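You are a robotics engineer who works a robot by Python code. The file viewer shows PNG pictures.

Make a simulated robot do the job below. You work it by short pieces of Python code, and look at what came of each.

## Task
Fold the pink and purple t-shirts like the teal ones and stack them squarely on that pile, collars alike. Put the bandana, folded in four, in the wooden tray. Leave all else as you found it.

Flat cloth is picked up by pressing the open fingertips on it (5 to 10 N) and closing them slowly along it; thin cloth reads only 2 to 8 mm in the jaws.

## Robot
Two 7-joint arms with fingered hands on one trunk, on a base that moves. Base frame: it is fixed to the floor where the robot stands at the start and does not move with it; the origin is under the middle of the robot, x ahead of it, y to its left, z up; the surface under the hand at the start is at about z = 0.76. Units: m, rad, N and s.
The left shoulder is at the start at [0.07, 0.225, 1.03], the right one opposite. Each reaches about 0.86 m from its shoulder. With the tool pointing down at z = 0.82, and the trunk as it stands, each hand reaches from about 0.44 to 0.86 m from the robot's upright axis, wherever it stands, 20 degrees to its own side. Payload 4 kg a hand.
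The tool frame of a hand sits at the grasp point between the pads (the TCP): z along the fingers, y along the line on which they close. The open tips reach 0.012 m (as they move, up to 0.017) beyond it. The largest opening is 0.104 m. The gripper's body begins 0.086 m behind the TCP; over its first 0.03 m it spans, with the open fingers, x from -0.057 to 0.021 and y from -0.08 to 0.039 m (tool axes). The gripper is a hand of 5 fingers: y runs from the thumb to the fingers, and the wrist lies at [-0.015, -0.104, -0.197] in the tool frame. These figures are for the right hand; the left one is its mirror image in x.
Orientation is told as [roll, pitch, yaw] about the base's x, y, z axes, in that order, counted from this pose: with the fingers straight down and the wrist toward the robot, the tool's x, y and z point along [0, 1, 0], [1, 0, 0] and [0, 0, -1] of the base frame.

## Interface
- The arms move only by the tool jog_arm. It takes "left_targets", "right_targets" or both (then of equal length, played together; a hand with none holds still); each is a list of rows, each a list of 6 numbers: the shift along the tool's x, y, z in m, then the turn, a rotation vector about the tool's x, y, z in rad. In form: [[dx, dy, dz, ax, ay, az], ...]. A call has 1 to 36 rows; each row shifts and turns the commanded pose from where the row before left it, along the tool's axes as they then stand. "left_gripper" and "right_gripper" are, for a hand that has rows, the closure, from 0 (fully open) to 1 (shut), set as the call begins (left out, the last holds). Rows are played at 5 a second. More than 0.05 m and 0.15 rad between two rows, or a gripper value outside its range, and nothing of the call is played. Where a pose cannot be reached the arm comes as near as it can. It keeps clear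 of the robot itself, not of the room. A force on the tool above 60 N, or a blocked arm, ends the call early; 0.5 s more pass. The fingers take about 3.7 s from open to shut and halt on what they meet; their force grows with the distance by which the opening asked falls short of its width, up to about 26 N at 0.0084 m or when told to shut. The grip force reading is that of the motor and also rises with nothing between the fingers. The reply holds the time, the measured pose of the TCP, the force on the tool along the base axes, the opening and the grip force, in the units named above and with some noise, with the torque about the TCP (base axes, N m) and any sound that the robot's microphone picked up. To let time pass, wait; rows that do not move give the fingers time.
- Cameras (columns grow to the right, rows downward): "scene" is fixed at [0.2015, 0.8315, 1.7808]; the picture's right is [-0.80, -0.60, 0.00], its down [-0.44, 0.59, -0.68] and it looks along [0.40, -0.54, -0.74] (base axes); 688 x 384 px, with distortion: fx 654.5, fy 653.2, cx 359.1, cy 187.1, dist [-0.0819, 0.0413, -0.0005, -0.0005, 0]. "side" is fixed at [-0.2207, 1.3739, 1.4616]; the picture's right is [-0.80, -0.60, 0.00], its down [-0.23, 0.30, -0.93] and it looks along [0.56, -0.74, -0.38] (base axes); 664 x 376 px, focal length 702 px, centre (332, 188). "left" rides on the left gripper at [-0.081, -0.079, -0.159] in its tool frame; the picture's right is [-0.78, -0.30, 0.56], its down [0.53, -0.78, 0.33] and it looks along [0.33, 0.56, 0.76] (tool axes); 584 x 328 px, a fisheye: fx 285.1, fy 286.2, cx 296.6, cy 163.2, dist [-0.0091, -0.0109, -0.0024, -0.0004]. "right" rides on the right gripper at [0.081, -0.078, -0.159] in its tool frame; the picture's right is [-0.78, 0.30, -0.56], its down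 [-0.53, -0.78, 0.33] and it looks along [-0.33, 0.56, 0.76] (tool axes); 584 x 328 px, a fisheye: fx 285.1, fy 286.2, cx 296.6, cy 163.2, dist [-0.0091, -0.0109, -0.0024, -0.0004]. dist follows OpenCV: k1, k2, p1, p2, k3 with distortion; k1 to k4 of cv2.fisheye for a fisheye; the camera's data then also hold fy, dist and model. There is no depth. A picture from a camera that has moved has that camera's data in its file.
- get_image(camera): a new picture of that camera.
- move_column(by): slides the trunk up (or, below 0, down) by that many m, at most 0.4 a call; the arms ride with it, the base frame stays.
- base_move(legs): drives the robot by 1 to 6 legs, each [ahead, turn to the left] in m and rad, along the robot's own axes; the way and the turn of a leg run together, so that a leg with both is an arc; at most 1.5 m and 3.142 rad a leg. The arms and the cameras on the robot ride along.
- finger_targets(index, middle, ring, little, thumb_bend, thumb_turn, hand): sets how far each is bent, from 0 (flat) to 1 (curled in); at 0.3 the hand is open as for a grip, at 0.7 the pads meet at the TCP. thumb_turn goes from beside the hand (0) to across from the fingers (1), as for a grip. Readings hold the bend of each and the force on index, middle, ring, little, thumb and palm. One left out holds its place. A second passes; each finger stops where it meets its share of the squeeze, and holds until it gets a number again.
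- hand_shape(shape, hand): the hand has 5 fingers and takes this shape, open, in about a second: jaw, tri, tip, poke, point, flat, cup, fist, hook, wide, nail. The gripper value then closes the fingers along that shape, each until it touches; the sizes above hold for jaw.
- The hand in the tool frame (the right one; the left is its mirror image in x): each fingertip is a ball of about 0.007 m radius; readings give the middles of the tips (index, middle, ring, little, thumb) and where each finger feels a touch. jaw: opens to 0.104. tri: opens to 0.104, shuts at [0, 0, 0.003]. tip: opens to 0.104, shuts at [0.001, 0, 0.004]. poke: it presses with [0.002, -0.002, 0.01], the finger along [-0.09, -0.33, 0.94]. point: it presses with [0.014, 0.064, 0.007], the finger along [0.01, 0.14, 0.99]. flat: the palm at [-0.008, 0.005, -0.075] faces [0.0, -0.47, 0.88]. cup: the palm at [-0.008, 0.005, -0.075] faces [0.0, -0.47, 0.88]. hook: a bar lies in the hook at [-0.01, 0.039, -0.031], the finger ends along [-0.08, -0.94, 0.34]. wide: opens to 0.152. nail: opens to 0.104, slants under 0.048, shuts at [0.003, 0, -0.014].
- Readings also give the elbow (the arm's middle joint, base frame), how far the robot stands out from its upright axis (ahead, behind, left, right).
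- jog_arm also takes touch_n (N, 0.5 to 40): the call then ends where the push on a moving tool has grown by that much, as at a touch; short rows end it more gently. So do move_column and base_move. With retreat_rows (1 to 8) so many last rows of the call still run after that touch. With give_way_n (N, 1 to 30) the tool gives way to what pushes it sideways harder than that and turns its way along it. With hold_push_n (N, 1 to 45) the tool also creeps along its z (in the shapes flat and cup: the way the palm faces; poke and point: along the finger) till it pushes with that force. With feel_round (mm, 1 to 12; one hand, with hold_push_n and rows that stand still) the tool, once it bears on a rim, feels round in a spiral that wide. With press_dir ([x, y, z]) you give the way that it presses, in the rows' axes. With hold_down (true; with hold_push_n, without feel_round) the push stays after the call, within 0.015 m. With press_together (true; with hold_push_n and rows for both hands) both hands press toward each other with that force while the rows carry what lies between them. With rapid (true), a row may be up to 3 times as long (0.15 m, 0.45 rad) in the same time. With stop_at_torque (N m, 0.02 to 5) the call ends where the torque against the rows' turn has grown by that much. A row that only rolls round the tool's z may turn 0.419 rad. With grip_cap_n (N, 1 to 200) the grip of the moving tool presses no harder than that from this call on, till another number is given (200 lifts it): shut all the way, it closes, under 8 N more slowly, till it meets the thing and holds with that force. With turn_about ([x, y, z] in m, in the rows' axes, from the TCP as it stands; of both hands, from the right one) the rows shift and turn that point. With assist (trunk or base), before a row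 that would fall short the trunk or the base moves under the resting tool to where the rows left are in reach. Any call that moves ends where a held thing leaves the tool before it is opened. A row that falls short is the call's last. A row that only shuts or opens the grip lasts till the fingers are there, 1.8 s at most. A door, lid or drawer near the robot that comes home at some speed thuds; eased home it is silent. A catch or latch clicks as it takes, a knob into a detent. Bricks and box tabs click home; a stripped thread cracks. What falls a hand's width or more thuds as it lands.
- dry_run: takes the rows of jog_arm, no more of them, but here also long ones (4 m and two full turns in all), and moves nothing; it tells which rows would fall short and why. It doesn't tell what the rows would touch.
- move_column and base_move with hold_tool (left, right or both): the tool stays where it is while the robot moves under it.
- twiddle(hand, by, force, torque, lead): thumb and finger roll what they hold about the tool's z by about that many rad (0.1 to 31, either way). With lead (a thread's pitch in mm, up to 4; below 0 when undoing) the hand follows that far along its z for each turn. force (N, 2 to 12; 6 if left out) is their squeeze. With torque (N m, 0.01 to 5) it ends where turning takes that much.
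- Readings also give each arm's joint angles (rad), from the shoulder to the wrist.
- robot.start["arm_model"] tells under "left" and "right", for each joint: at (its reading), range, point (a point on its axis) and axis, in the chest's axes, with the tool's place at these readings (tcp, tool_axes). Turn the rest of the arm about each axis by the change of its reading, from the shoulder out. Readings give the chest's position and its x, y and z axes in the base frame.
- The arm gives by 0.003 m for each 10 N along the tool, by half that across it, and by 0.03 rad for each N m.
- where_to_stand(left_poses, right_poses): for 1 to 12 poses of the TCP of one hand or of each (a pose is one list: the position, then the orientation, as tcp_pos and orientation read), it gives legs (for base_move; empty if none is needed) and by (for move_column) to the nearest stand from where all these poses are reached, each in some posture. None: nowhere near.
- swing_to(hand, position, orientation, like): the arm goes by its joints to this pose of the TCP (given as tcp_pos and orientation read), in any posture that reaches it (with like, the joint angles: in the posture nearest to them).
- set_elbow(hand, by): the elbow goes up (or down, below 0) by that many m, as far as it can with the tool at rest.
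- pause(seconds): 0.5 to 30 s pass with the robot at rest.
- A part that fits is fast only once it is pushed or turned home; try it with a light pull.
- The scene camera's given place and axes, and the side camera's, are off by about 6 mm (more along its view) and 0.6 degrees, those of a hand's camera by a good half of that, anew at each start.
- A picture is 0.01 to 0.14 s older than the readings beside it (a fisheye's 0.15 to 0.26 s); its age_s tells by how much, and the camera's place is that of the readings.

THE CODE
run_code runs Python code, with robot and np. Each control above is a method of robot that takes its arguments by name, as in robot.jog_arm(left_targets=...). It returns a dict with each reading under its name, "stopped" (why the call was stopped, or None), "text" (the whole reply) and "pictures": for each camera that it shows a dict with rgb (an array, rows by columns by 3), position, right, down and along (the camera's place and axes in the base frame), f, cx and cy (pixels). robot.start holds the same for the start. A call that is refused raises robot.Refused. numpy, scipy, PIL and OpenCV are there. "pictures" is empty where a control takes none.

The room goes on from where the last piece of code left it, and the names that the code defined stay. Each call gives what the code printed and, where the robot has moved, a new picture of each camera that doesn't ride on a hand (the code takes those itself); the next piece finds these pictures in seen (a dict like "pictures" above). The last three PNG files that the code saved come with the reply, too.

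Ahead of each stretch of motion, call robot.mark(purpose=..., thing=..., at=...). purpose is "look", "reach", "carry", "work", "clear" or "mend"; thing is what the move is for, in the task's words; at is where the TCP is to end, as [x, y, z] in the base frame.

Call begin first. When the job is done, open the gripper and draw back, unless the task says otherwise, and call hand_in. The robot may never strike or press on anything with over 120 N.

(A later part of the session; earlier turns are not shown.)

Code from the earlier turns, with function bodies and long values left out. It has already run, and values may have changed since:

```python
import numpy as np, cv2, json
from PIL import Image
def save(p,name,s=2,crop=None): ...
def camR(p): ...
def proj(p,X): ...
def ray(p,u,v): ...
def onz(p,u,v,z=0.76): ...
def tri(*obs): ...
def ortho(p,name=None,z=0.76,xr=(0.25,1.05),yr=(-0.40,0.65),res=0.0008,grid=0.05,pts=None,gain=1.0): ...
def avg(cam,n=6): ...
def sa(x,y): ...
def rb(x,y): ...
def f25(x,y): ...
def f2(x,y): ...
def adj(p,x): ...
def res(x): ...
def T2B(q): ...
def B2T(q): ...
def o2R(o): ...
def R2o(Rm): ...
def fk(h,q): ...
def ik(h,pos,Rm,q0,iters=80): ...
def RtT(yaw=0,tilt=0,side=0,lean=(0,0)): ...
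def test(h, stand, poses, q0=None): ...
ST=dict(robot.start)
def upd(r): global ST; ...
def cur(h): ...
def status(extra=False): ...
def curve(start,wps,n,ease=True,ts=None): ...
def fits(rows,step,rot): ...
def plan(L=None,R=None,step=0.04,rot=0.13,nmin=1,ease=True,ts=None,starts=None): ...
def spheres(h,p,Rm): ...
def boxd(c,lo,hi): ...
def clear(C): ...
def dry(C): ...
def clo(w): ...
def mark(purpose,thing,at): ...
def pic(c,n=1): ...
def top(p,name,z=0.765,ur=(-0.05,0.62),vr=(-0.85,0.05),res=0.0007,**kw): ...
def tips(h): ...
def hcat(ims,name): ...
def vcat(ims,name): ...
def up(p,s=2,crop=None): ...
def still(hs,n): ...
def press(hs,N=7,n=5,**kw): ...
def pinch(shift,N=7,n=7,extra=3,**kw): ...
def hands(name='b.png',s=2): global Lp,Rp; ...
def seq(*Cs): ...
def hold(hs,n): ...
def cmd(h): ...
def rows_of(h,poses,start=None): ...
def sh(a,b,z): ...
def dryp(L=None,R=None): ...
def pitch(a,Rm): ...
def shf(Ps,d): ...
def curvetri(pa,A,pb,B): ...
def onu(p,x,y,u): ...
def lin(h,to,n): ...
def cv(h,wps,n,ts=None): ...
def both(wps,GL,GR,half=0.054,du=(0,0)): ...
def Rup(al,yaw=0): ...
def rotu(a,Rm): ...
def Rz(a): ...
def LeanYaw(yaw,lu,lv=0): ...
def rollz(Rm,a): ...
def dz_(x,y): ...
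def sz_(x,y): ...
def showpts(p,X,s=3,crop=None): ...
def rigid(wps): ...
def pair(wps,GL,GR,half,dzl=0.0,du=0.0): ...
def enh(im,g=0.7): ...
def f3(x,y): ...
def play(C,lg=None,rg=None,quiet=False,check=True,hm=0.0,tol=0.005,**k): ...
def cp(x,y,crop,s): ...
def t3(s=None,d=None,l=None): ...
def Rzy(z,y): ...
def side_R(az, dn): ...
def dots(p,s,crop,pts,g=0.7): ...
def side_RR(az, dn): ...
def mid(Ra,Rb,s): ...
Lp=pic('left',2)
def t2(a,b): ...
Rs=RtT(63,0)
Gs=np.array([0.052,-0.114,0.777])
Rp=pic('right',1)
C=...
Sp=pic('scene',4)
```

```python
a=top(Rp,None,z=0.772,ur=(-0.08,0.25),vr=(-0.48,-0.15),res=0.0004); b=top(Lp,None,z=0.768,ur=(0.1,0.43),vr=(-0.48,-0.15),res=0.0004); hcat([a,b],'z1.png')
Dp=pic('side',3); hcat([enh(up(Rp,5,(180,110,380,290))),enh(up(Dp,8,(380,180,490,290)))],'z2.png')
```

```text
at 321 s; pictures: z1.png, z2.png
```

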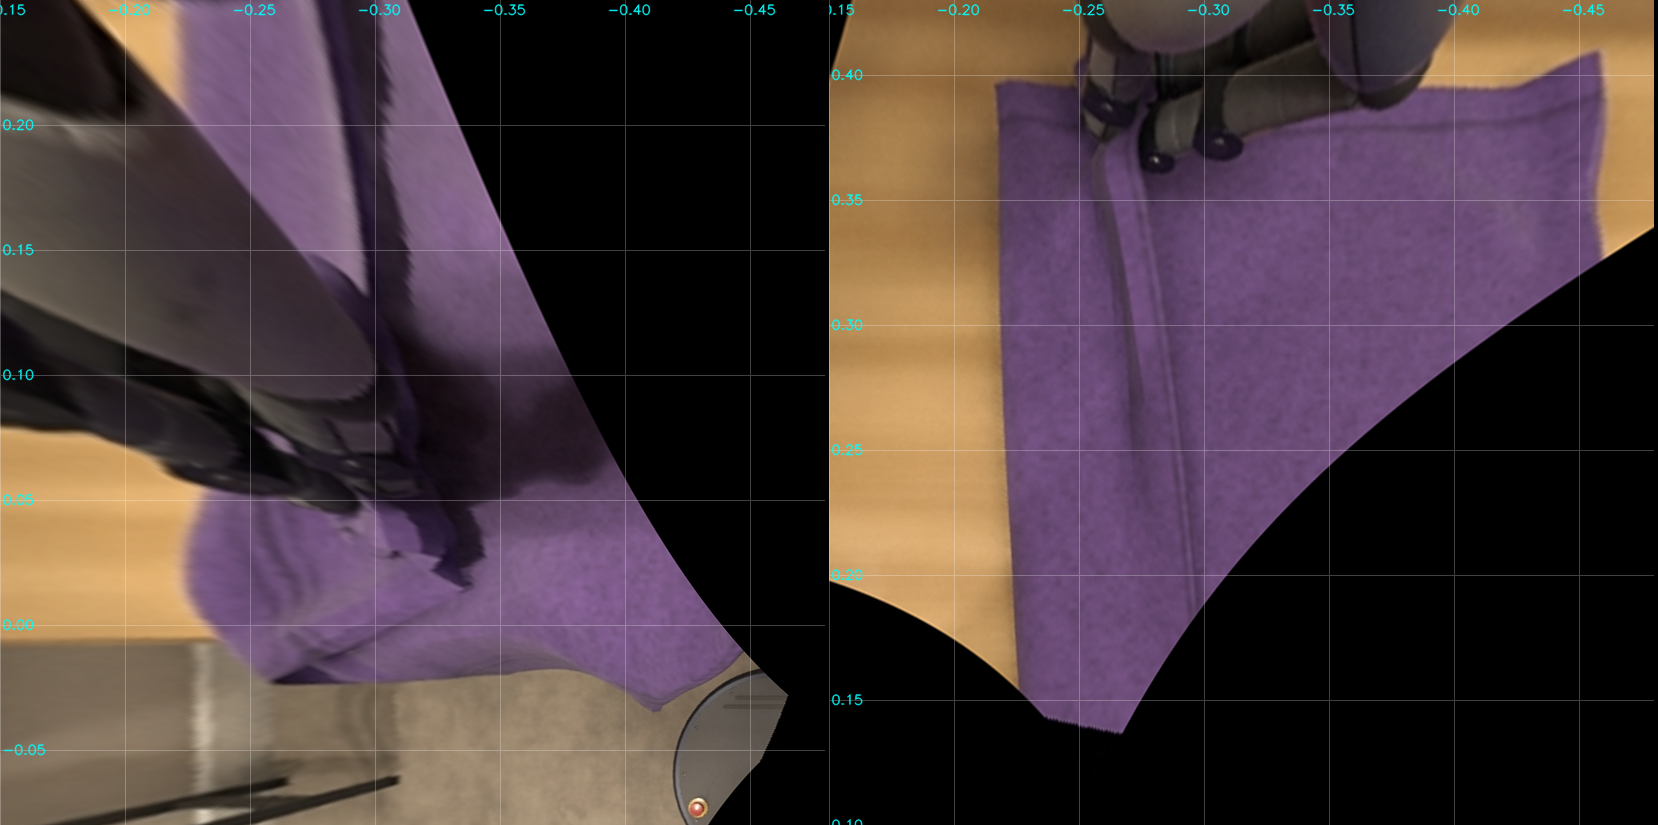

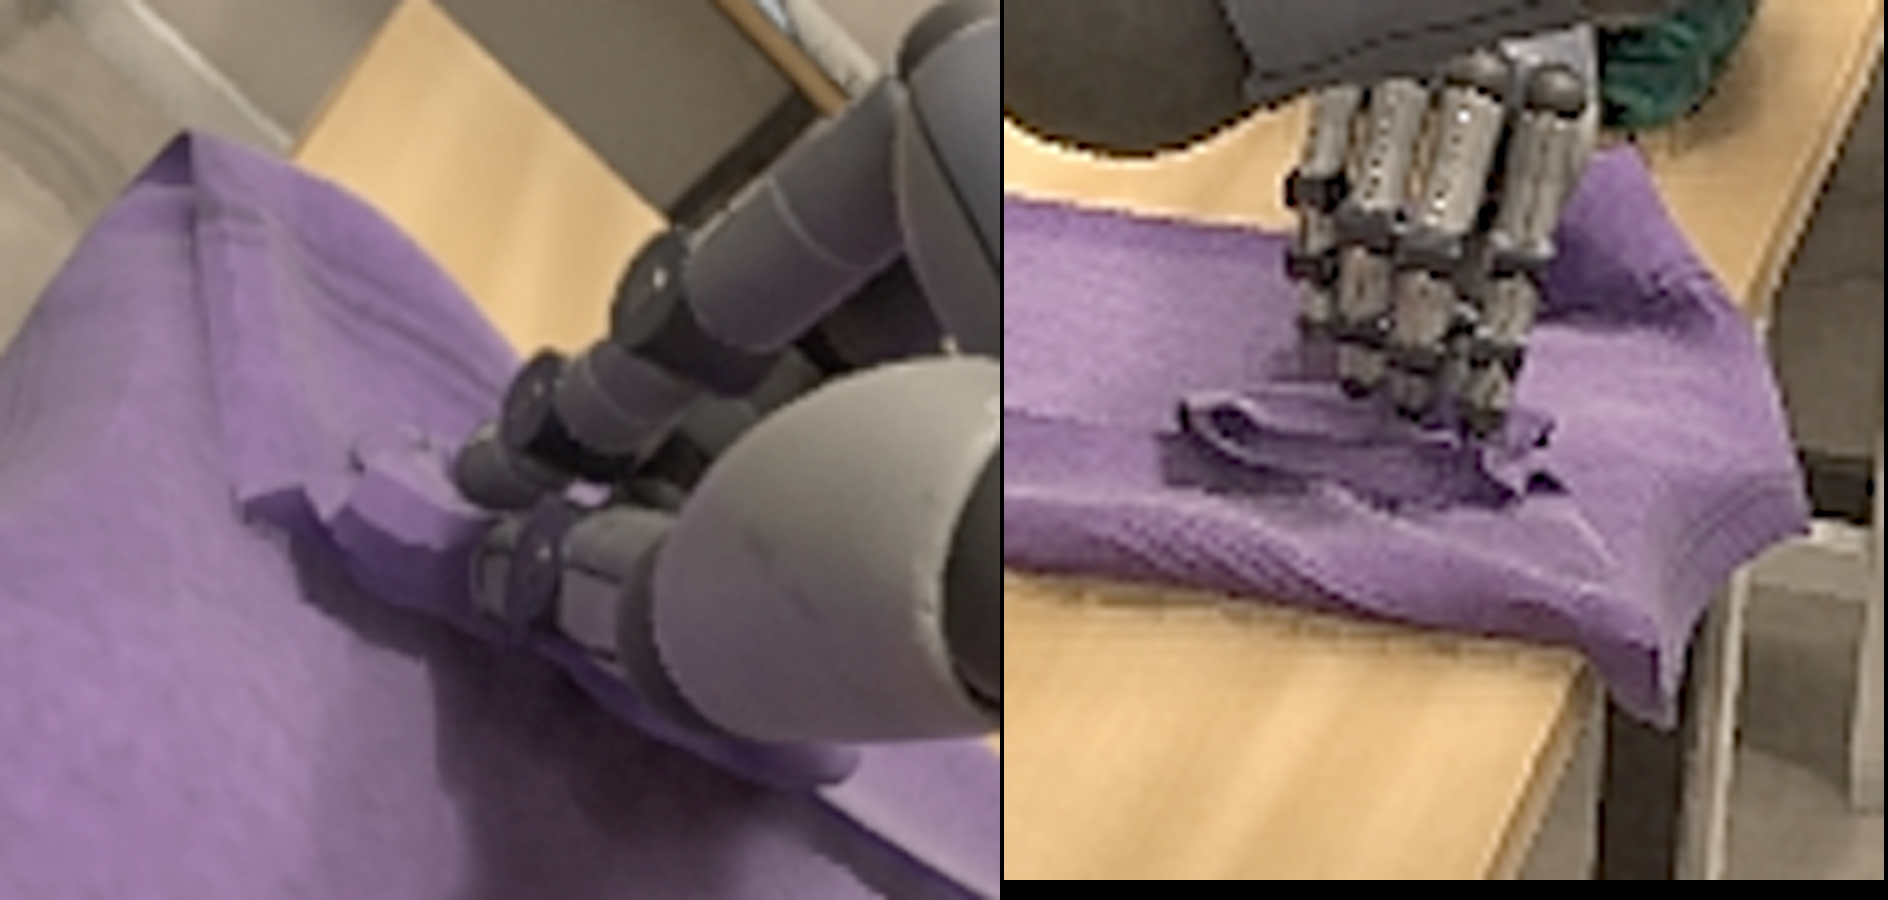

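```python
mark('clear','purple t-shirt left side',(0.07,-0.39,0.85))
pl,Rl=cur('left'); pr,Rr=cur('right')
Ca={'left':[(pl,Rl)]*2,'right':[(pr,Rr)]*2}
Cb=plan(L=[((0.359,-0.305,0.791),LeanYaw(-90,17,22)),((0.345,-0.32,0.812),LeanYaw(-88,20,15)),((0.28,-0.32,0.86),LeanYaw(-85,18,5))],
        R=[((0.052,-0.375,0.795),LeanYaw(98,0,28)),((0.056,-0.395,0.815),LeanYaw(95,2,22)),((0.10,-0.46,0.87),LeanYaw(88,6,12))],ts=[1.3,2,3],nmin=9)
C=seq(Ca,Cb); print(clear(C)); play(C,lg=clo(0.026),rg=clo(0.026))
Sp=pic('scene',4); top(Sp,'z1.png',z=0.768,ur=(-0.08,0.46),vr=(-0.62,-0.1),res=0.0006); hands()
```

```text
{'left': {'shelf': np.float64(0.067), 'wall': np.float64(0.194), 'table': np.float64(0.014)}, 'right': {'shelf': np.float64(0.164), 'wall': np.float64(0.447), 'table': np.float64(0.036)}, 'hands': np.float64(0.108)}
t 324.4 stopped None base [-0.292 -0.322] hd -0.6 chest z 1.1385
  left [ 0.2787 -0.3199  0.8602] rpy [ 18.   3. -85.] F [ 0.5 -0.4  0.2] open 0.0259 grip 0.0 ff [0.1, 0.0, 0.0, 0.1, 0.0, 0.0] elb [0.05 0.01 0.98]
  right [ 0.1015 -0.4603  0.8694] rpy [ -6. -12.  89.] F [0.6 0.2 0.2] open 0.0273 grip 0.1 ff [0.1, 0.1, 0.0, 0.0, 0.1, 0.0] elb [-0.04 -0.82  1.22]
at 324 s; pictures: scene, side, z1.png, b.png
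```

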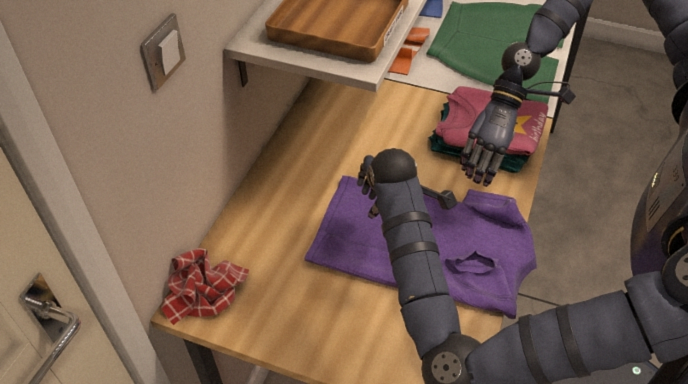

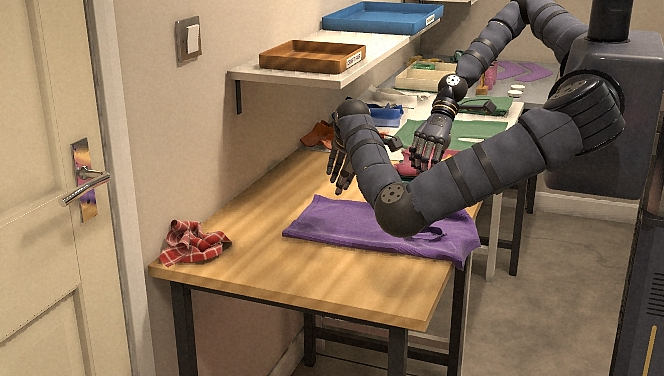

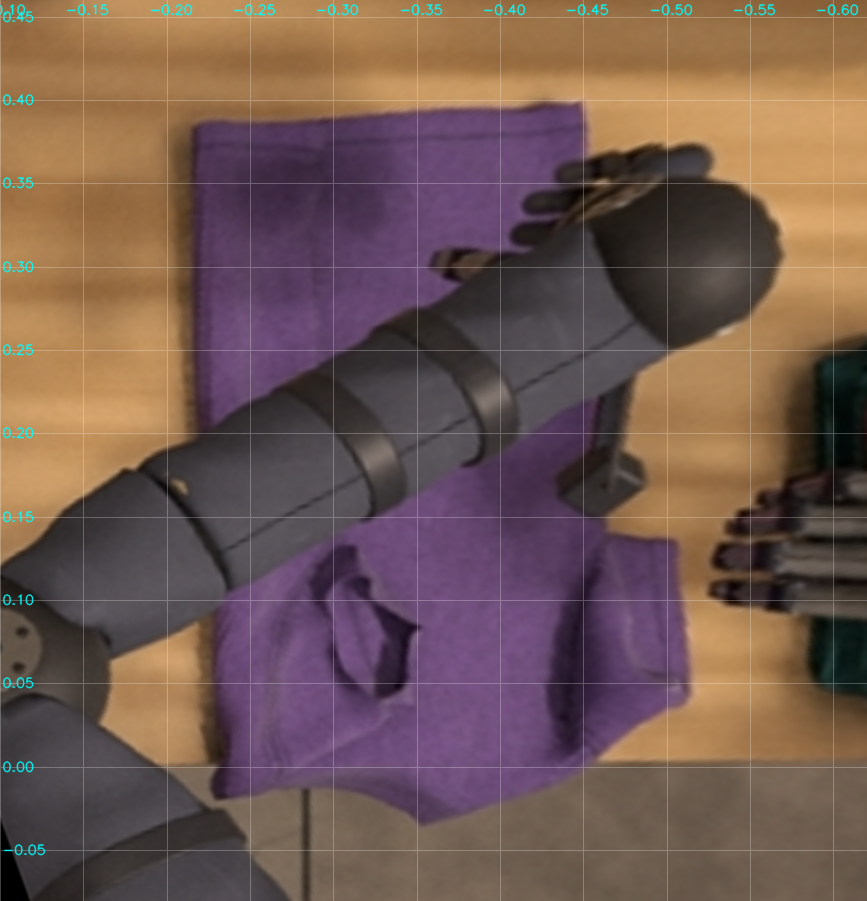

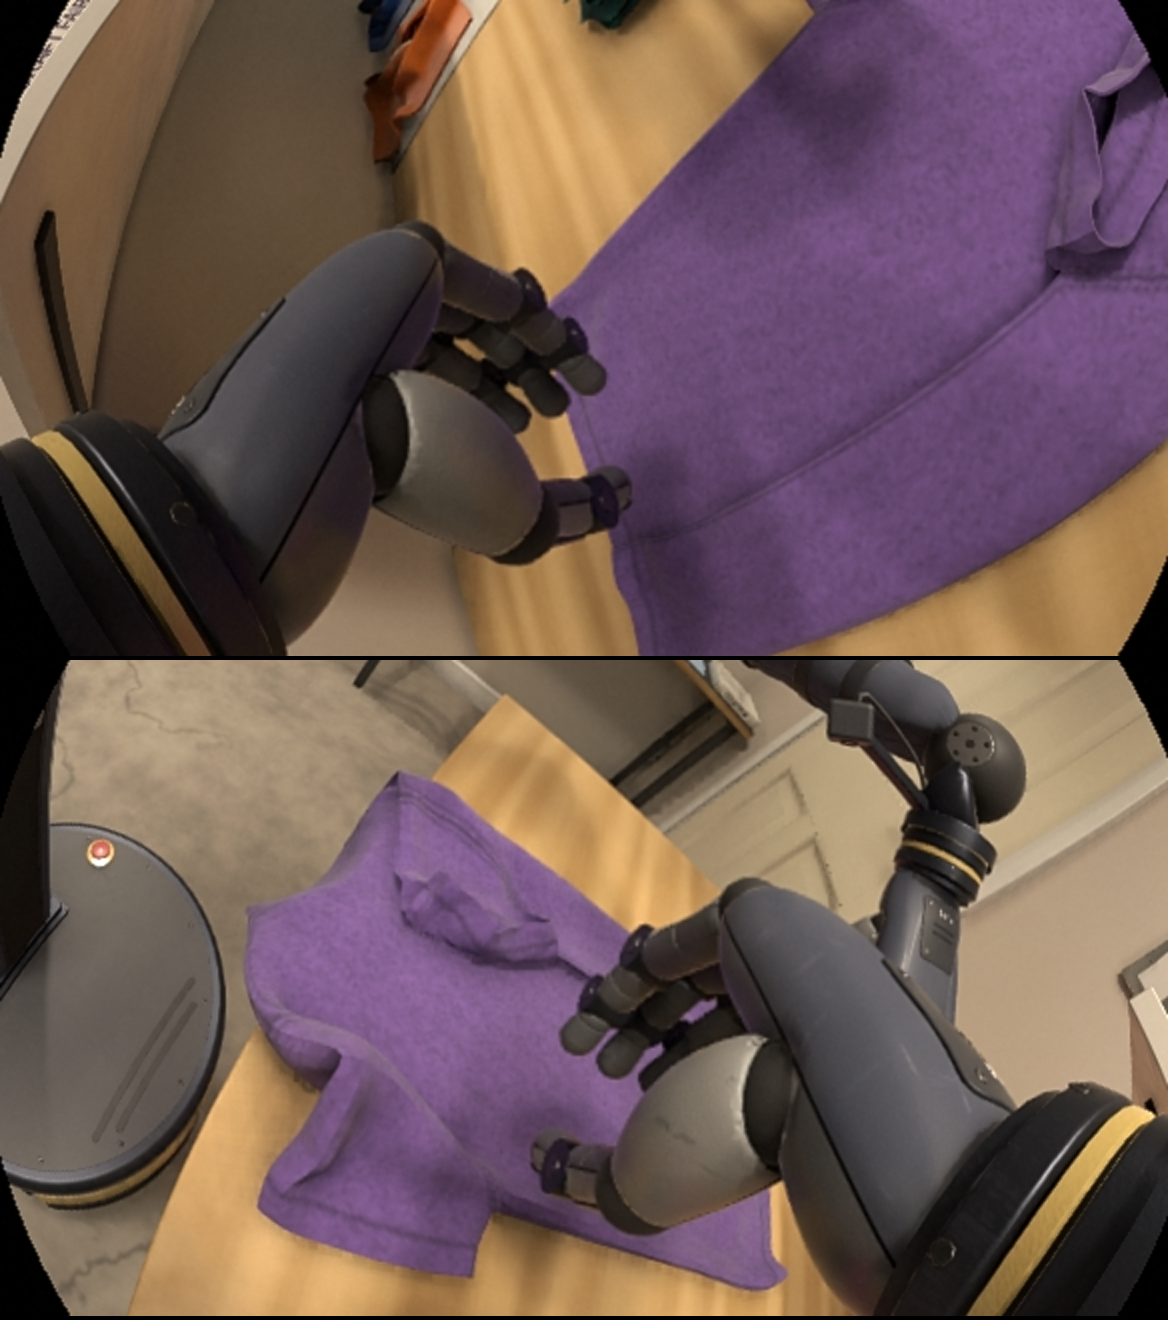

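```python
Dp=pic('side',4); Rp=pic('right',4); Lp=pic('left',3)
hcat([enh(up(Sp,12,(325,160,375,210)),0.6),enh(up(Dp,12,(295,180,345,230)),0.6),enh(up(Rp,12,(355,275,405,325)),0.6)],'z1.png')
a=top(Rp,None,z=0.767,ur=(-0.06,0.2),vr=(-0.58,-0.2),res=0.0004); Image.fromarray(a).save('z2.png')
```

```text
at 324 s; pictures: z1.png, z2.png
```

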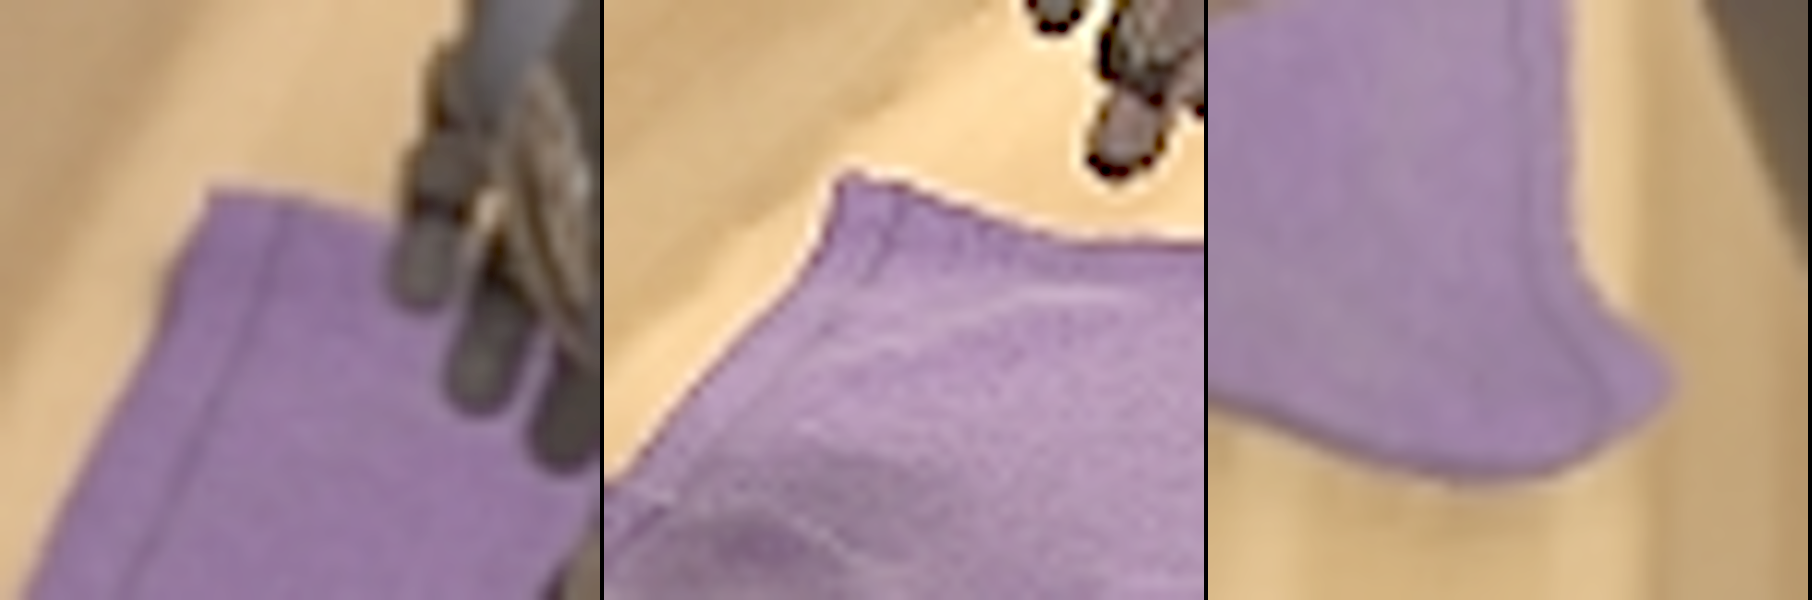

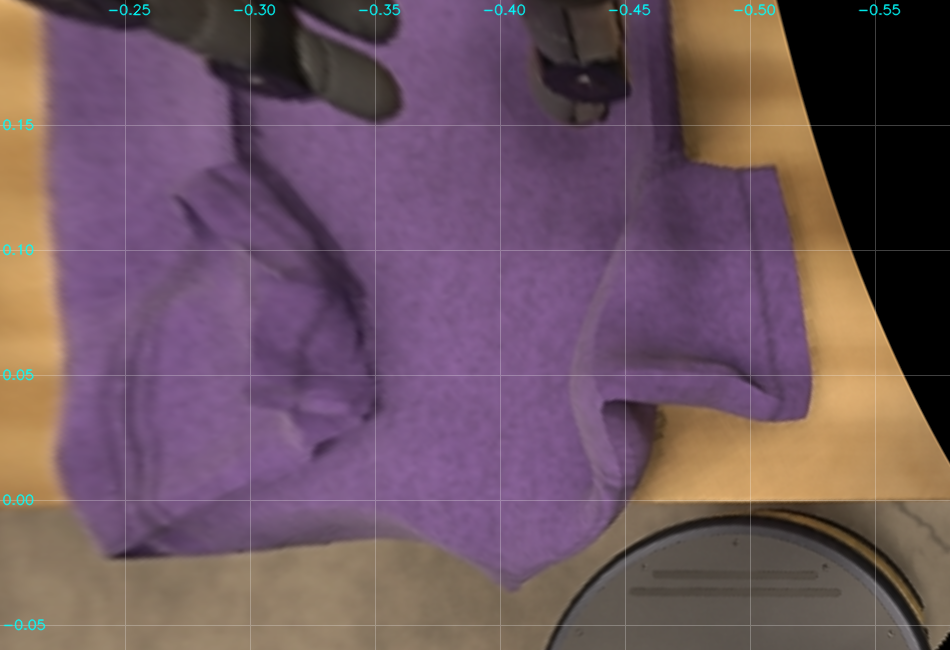

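```python
print('corner',tri((Sp,)+cp(210,190,(325,160),12),(Dp,)+cp(843-604,178,(295,180),12),(Rp,)+cp(1672-1208,378,(355,275),12)))
print('hemline at side',tri((Sp,)+cp(288,205,(325,160),12),(Dp,)+cp(905-604,192,(295,180),12),(Rp,)+cp(1610-1208,435,(355,275),12)))
print('bend on hem',tri((Sp,)+cp(160,310,(325,160),12),(Dp,)+cp(805-604,265,(295,180),12),(Rp,)+cp(1585-1208,275,(355,275),12)))
def inv_top(p,u,v,z): return tuple(proj(p,np.array([u,v,z])))
print('neck R',tri((Sp,)+inv_top(Sp,-0.034,-0.354,0.768),(Rp,)+inv_top(Rp,-0.035,-0.405,0.767)))
print('left corner',tri((Sp,)+inv_top(Sp,-0.019,-0.23,0.768),(Rp,)+inv_top(Rp,-0.023,-0.243,0.767)))
print('cuff top',tri((Sp,)+inv_top(Sp,0.038,-0.512,0.768),(Rp,)+inv_top(Rp,0.033,-0.523,0.767)))
print('cuff low',tri((Sp,)+inv_top(Sp,0.135,-0.507,0.768),(Rp,)+inv_top(Rp,0.133,-0.51,0.767)))
print('curl',tri((Sp,)+inv_top(Sp,0.12,-0.288,0.768),(Rp,)+inv_top(Rp,0.121,-0.27,0.767)))
```

```text
corner (array([ 0.3954, -0.4394,  0.7774]), [0.0002, 0.0004, 0.0003])
hemline at side (array([ 0.3846, -0.4476,  0.7724]), [0.0022, 0.0005, 0.0018])
bend on hem (array([ 0.3972, -0.4215,  0.7636]), [0.0006, 0.0009, 0.001])
neck R (array([-0.0383, -0.3813,  0.7335]), [0.0023, 0.0023])
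left corner (array([-0.0215, -0.2347,  0.761 ]), [0.0022, 0.0022])
cuff top (array([ 0.0362, -0.5213,  0.7576]), [0.002, 0.002])
cuff low (array([ 0.1348, -0.5096,  0.7647]), [0.0005, 0.0005])
curl (array([ 0.1179, -0.2816,  0.7761]), [0.0014, 0.0014])
at 324 s; pictures: none, as the robot has not moved
```

```python
GRh=np.array([0.385,-0.436,0.7735]); RRh=LeanYaw(86,12,6)
GLs=np.array([0.068,-0.495,0.777]); RLs=RtT(-86,0)
mark('reach','purple t-shirt right side',GRh)
C=plan(L=[((0.17,-0.26,0.86),LeanYaw(-85,10,0)),((0.08,-0.33,0.85),LeanYaw(-85,4,0)),(GLs+[0,0,0.035],RLs)],
       R=[((0.21,-0.52,0.86),LeanYaw(86,22,16)),((0.31,-0.49,0.825),LeanYaw(86,24,14)),(GRh+[-0.004,-0.002,0.024],LeanYaw(86,17,10))],ts=[1,2,3.2])
print(len(C['left']),clear(C)); play(C,lg=clo(0.025),rg=clo(0.035))
Rp=pic('right',3); Lp=pic('left',3)
a=top(Lp,None,z=0.766,ur=(-0.04,0.2),vr=(-0.6,-0.38),res=0.0003,pts=[t[:2] for t in tips('left')]); b=top(Rp,None,z=0.768,ur=(0.26,0.5),vr=(-0.54,-0.32),res=0.0003,pts=[t[:2] for t in tips('right')]); hcat([a,b],'z1.png')
hcat([enh(up(Lp,3,(180,80,480,328))),enh(up(Rp,3,(130,80,430,328)))],'z2.png')
```

```text
14 {'left': {'shelf': np.float64(0.104), 'wall': np.float64(0.292), 'table': np.float64(0.062)}, 'right': {'shelf': np.float64(0.046), 'wall': np.float64(0.176), 'table': np.float64(0.057)}, 'hands': np.float64(0.101)}
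t 327.8 stopped None base [-0.292 -0.322] hd -0.6 chest z 1.1407
  left [ 0.0681 -0.4957  0.8133] rpy [  0.   0. -86.] F [ 0.2 -0.2  0.7] open 0.0251 grip 0.0 ff [0.0, 0.0, 0.0, 0.0, 0.1, 0.0] elb [ 0.02 -0.1   0.92]
  right [ 0.3805 -0.4372  0.7979] rpy [-17. -11.  88.] F [-0.6  0.2  1.2] open 0.034 grip 0.0 ff [0.0, 0.0, 0.0, 0.0, 0.1, 0.1] elb [ 0.07 -0.69  1.1 ]
at 328 s; pictures: scene, side, z1.png, z2.png
```

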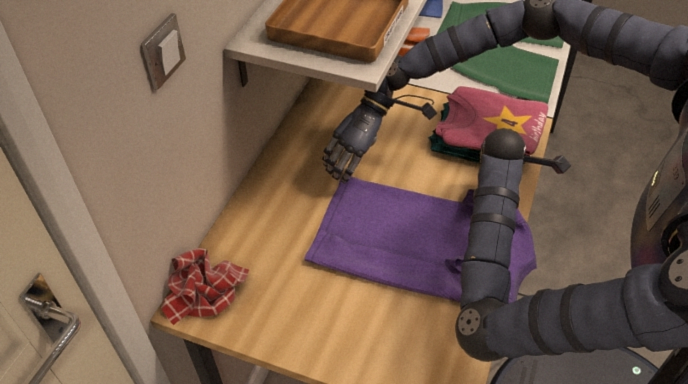

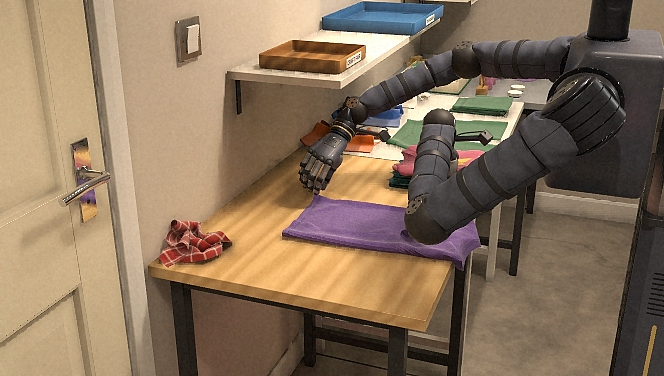

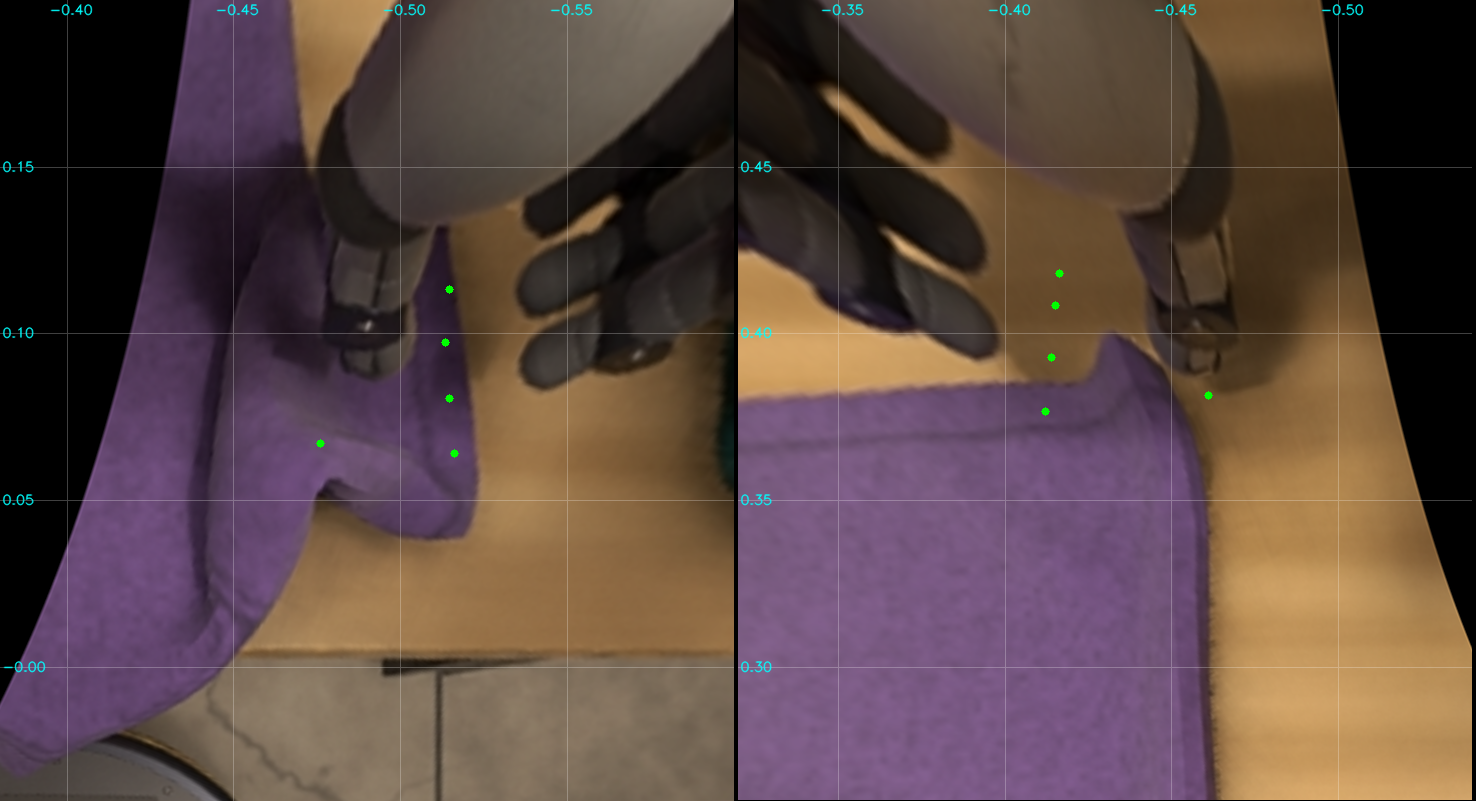

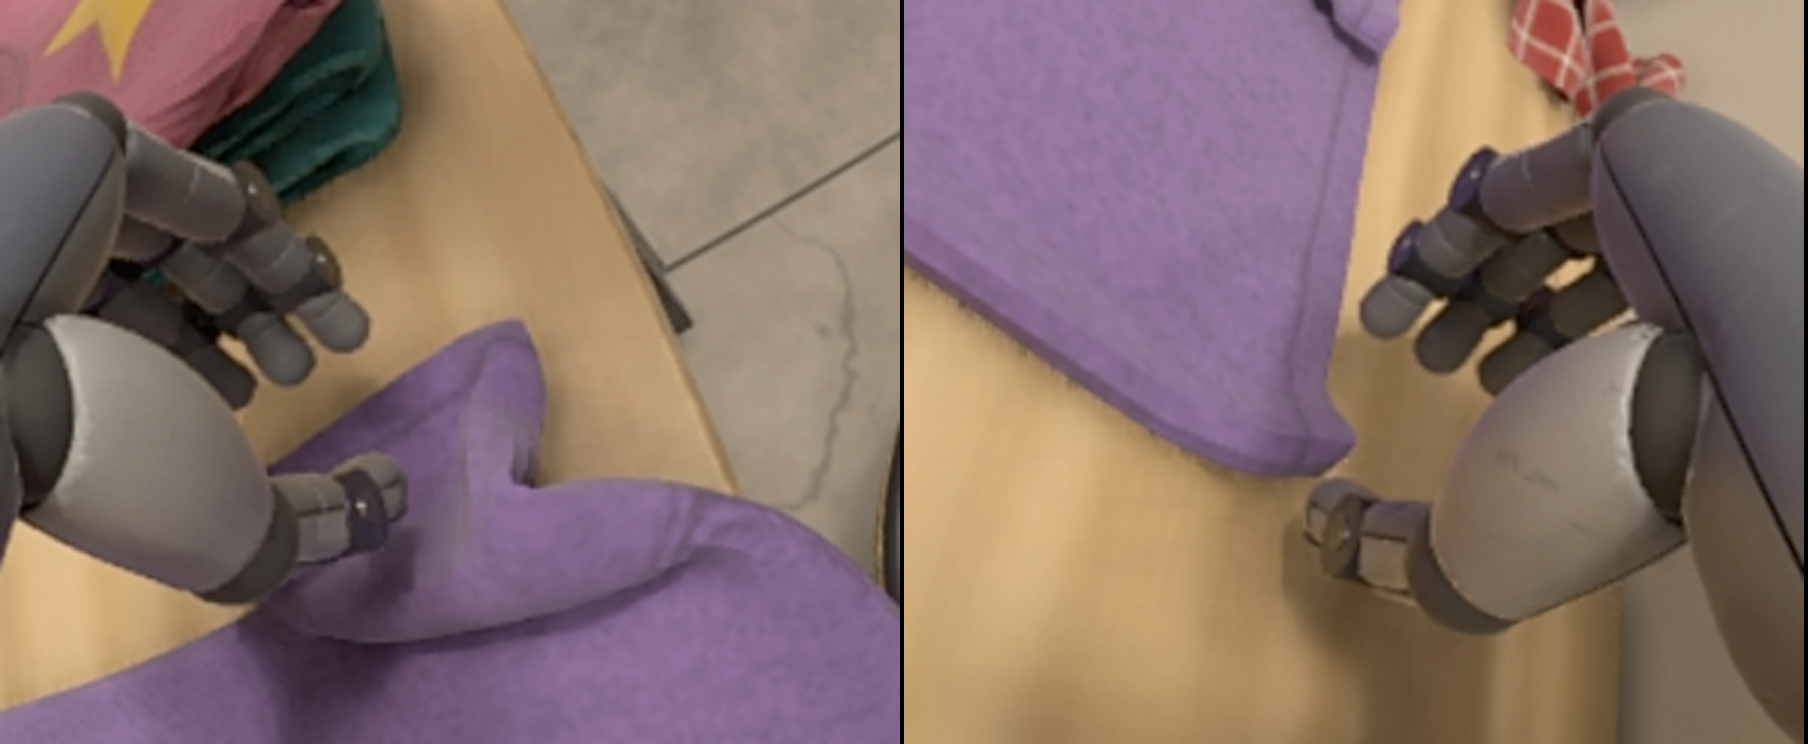

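```python
GRh=np.array([0.377,-0.442,0.776]); RRh=LeanYaw(86,12,5); GLs=np.array([0.070,-0.495,0.777])
play({'left':lin('left',(GLs,RLs),4),'right':lin('right',(GRh,RRh),4)},quiet=True)
press(['left','right'],6.5,5)
pinch({'left':(0.0,0.011,0),'right':(0,0.014,0)},6.5); print(ST['left_fingertips'],ST['right_fingertips'])
Rp=pic('right',1); Lp=pic('left',1); hcat([enh(up(Lp,3,(180,80,480,328))),enh(up(Rp,3,(130,80,430,328)))],'z2.png')
```

```text
t 330.4 stopped None base [-0.292 -0.322] hd -0.6 chest z 1.1407
  left [ 0.0699 -0.495   0.7735] rpy [  0.  -0. -86.] F [-1.9 -0.2  5.8] open 0.0262 grip 0.1 ff [0.0, 0.1, 0.0, 0.0, 0.0, 0.0] elb [ 0.01 -0.09  0.9 ]
  right [ 0.3778 -0.4418  0.7756] rpy [-12.  -6.  87.] F [-2.5 -1.2  7.1] open 0.0335 grip 0.0 ff [0.0, 0.0, 0.0, 0.0, 6.3, 0.0] elb [ 0.08 -0.67  1.09]
t 332.9 stopped None base [-0.292 -0.322] hd -0.6 chest z 1.1407
  left [ 0.0698 -0.4841  0.7741] rpy [  0.  -0. -86.] F [-1.8  0.1  6.3] open 0.0 grip 26.3 ff [0.0, 0.1, 0.0, 0.0, 0.1, 0.1] elb [ 0.01 -0.08  0.9 ]
  right [ 0.3782 -0.4271  0.7744] rpy [-12.  -6.  87.] F [-0.  -1.2  5.6] open 0.0 grip 26.0 ff [0.1, 0.0, 0.0, 0.0, 1.1, 0.0] elb [ 0.09 -0.66  1.09]
[[-0.0075, 0.0057, 0.0056], [0.0125, 0.0003, 0.0033], [0.0266, 0.0002, 0.0009], [0.0426, 0.0016, -0.0122], [0.0002, -0.0056, 0.0043]] [[0.0071, 0.0044, 0.0052], [-0.0068, 0.0029, 0.005], [-0.0266, -0.0012, 0.0016], [-0.0433, 0.0023, -0.0116], [0.0016, -0.0064, 0.0043]]
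at 333 s; pictures: scene, side, z2.png
```

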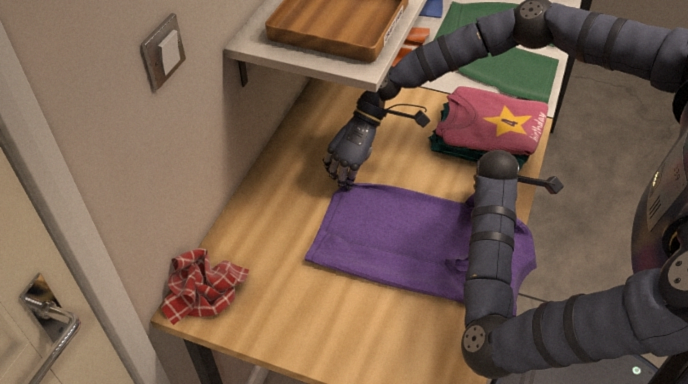

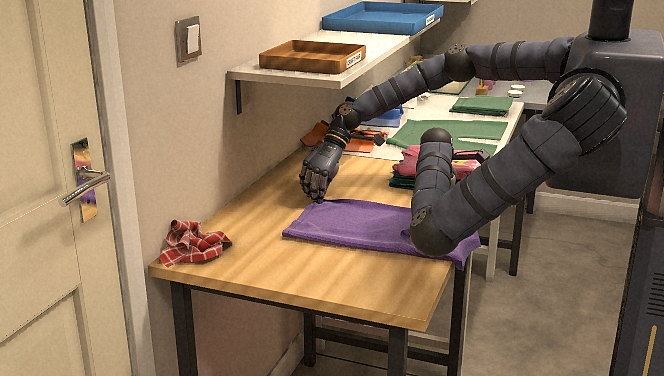

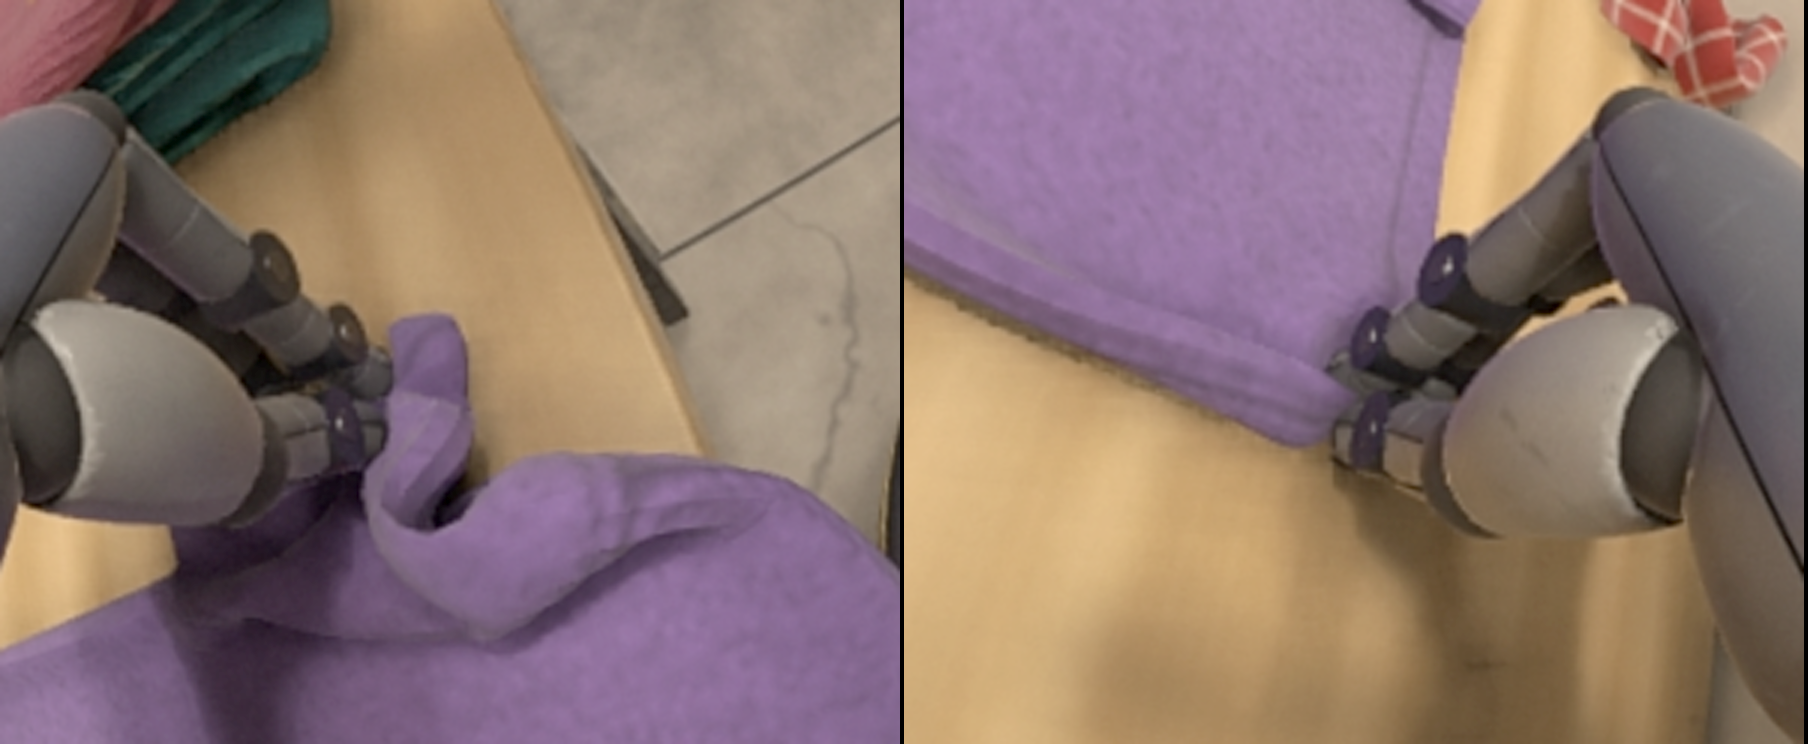

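```python
mark('work','purple t-shirt: fold right side in',(0.08,-0.315,0.803))
C=plan(L=[((0.073,-0.479,0.808),LeanYaw(-86,0,0)),((0.076,-0.447,0.842),LeanYaw(-90,0,-8)),((0.078,-0.40,0.854),LeanYaw(-95,0,-18)),((0.079,-0.345,0.835),LeanYaw(-100,0,-28)),((0.08,-0.316,0.804),LeanYaw(-104,0,-35))],
       R=[((0.378,-0.424,0.785),LeanYaw(86,15,2)),((0.378,-0.412,0.795),LeanYaw(86,19,-4)),((0.378,-0.395,0.80),LeanYaw(86,22,-10)),((0.377,-0.377,0.796),LeanYaw(87,22,-18)),((0.377,-0.366,0.787),LeanYaw(88,21,-25))],ts=[0.9,1.8,2.7,3.7,4.5],nmin=16)
print(clear(C)); play(C)
Sp=pic('scene',4); top(Sp,'z1.png',z=0.768,ur=(-0.08,0.46),vr=(-0.58,-0.1),res=0.0006); hands()
a=top(Lp,None,z=0.772,ur=(-0.08,0.25),vr=(-0.48,-0.15),res=0.0004); b=top(Rp,None,z=0.768,ur=(0.1,0.43),vr=(-0.48,-0.15),res=0.0004); hcat([a,b],'z2.png')
```

```text
{'left': {'shelf': np.float64(0.177), 'wall': np.float64(0.425), 'table': np.float64(0.03)}, 'right': {'shelf': np.float64(0.012), 'wall': np.float64(0.175), 'table': np.float64(0.019)}, 'hands': np.float64(0.085)}
t 336.7 stopped None base [-0.292 -0.322] hd -0.6 chest z 1.139
  left [ 0.0809 -0.3151  0.8048] rpy [   9.  -34. -107.] F [ 0.6 -2.5  2.6] open 0.0 grip 26.0 ff [0.0, 0.0, 0.0, 0.0, 0.0, 0.1] elb [-0.1   0.09  0.9 ]
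  right [ 0.3764 -0.3665  0.7871] rpy [-23.  24.  83.] F [-1.6 -1.6 -1.2] open 0.0 grip 11.8 ff [0.0, 0.0, 0.0, 0.0, 0.0, 0.0] elb [ 0.11 -0.53  1.18]
at 337 s; pictures: scene, side, z1.png, b.png, z2.png
```

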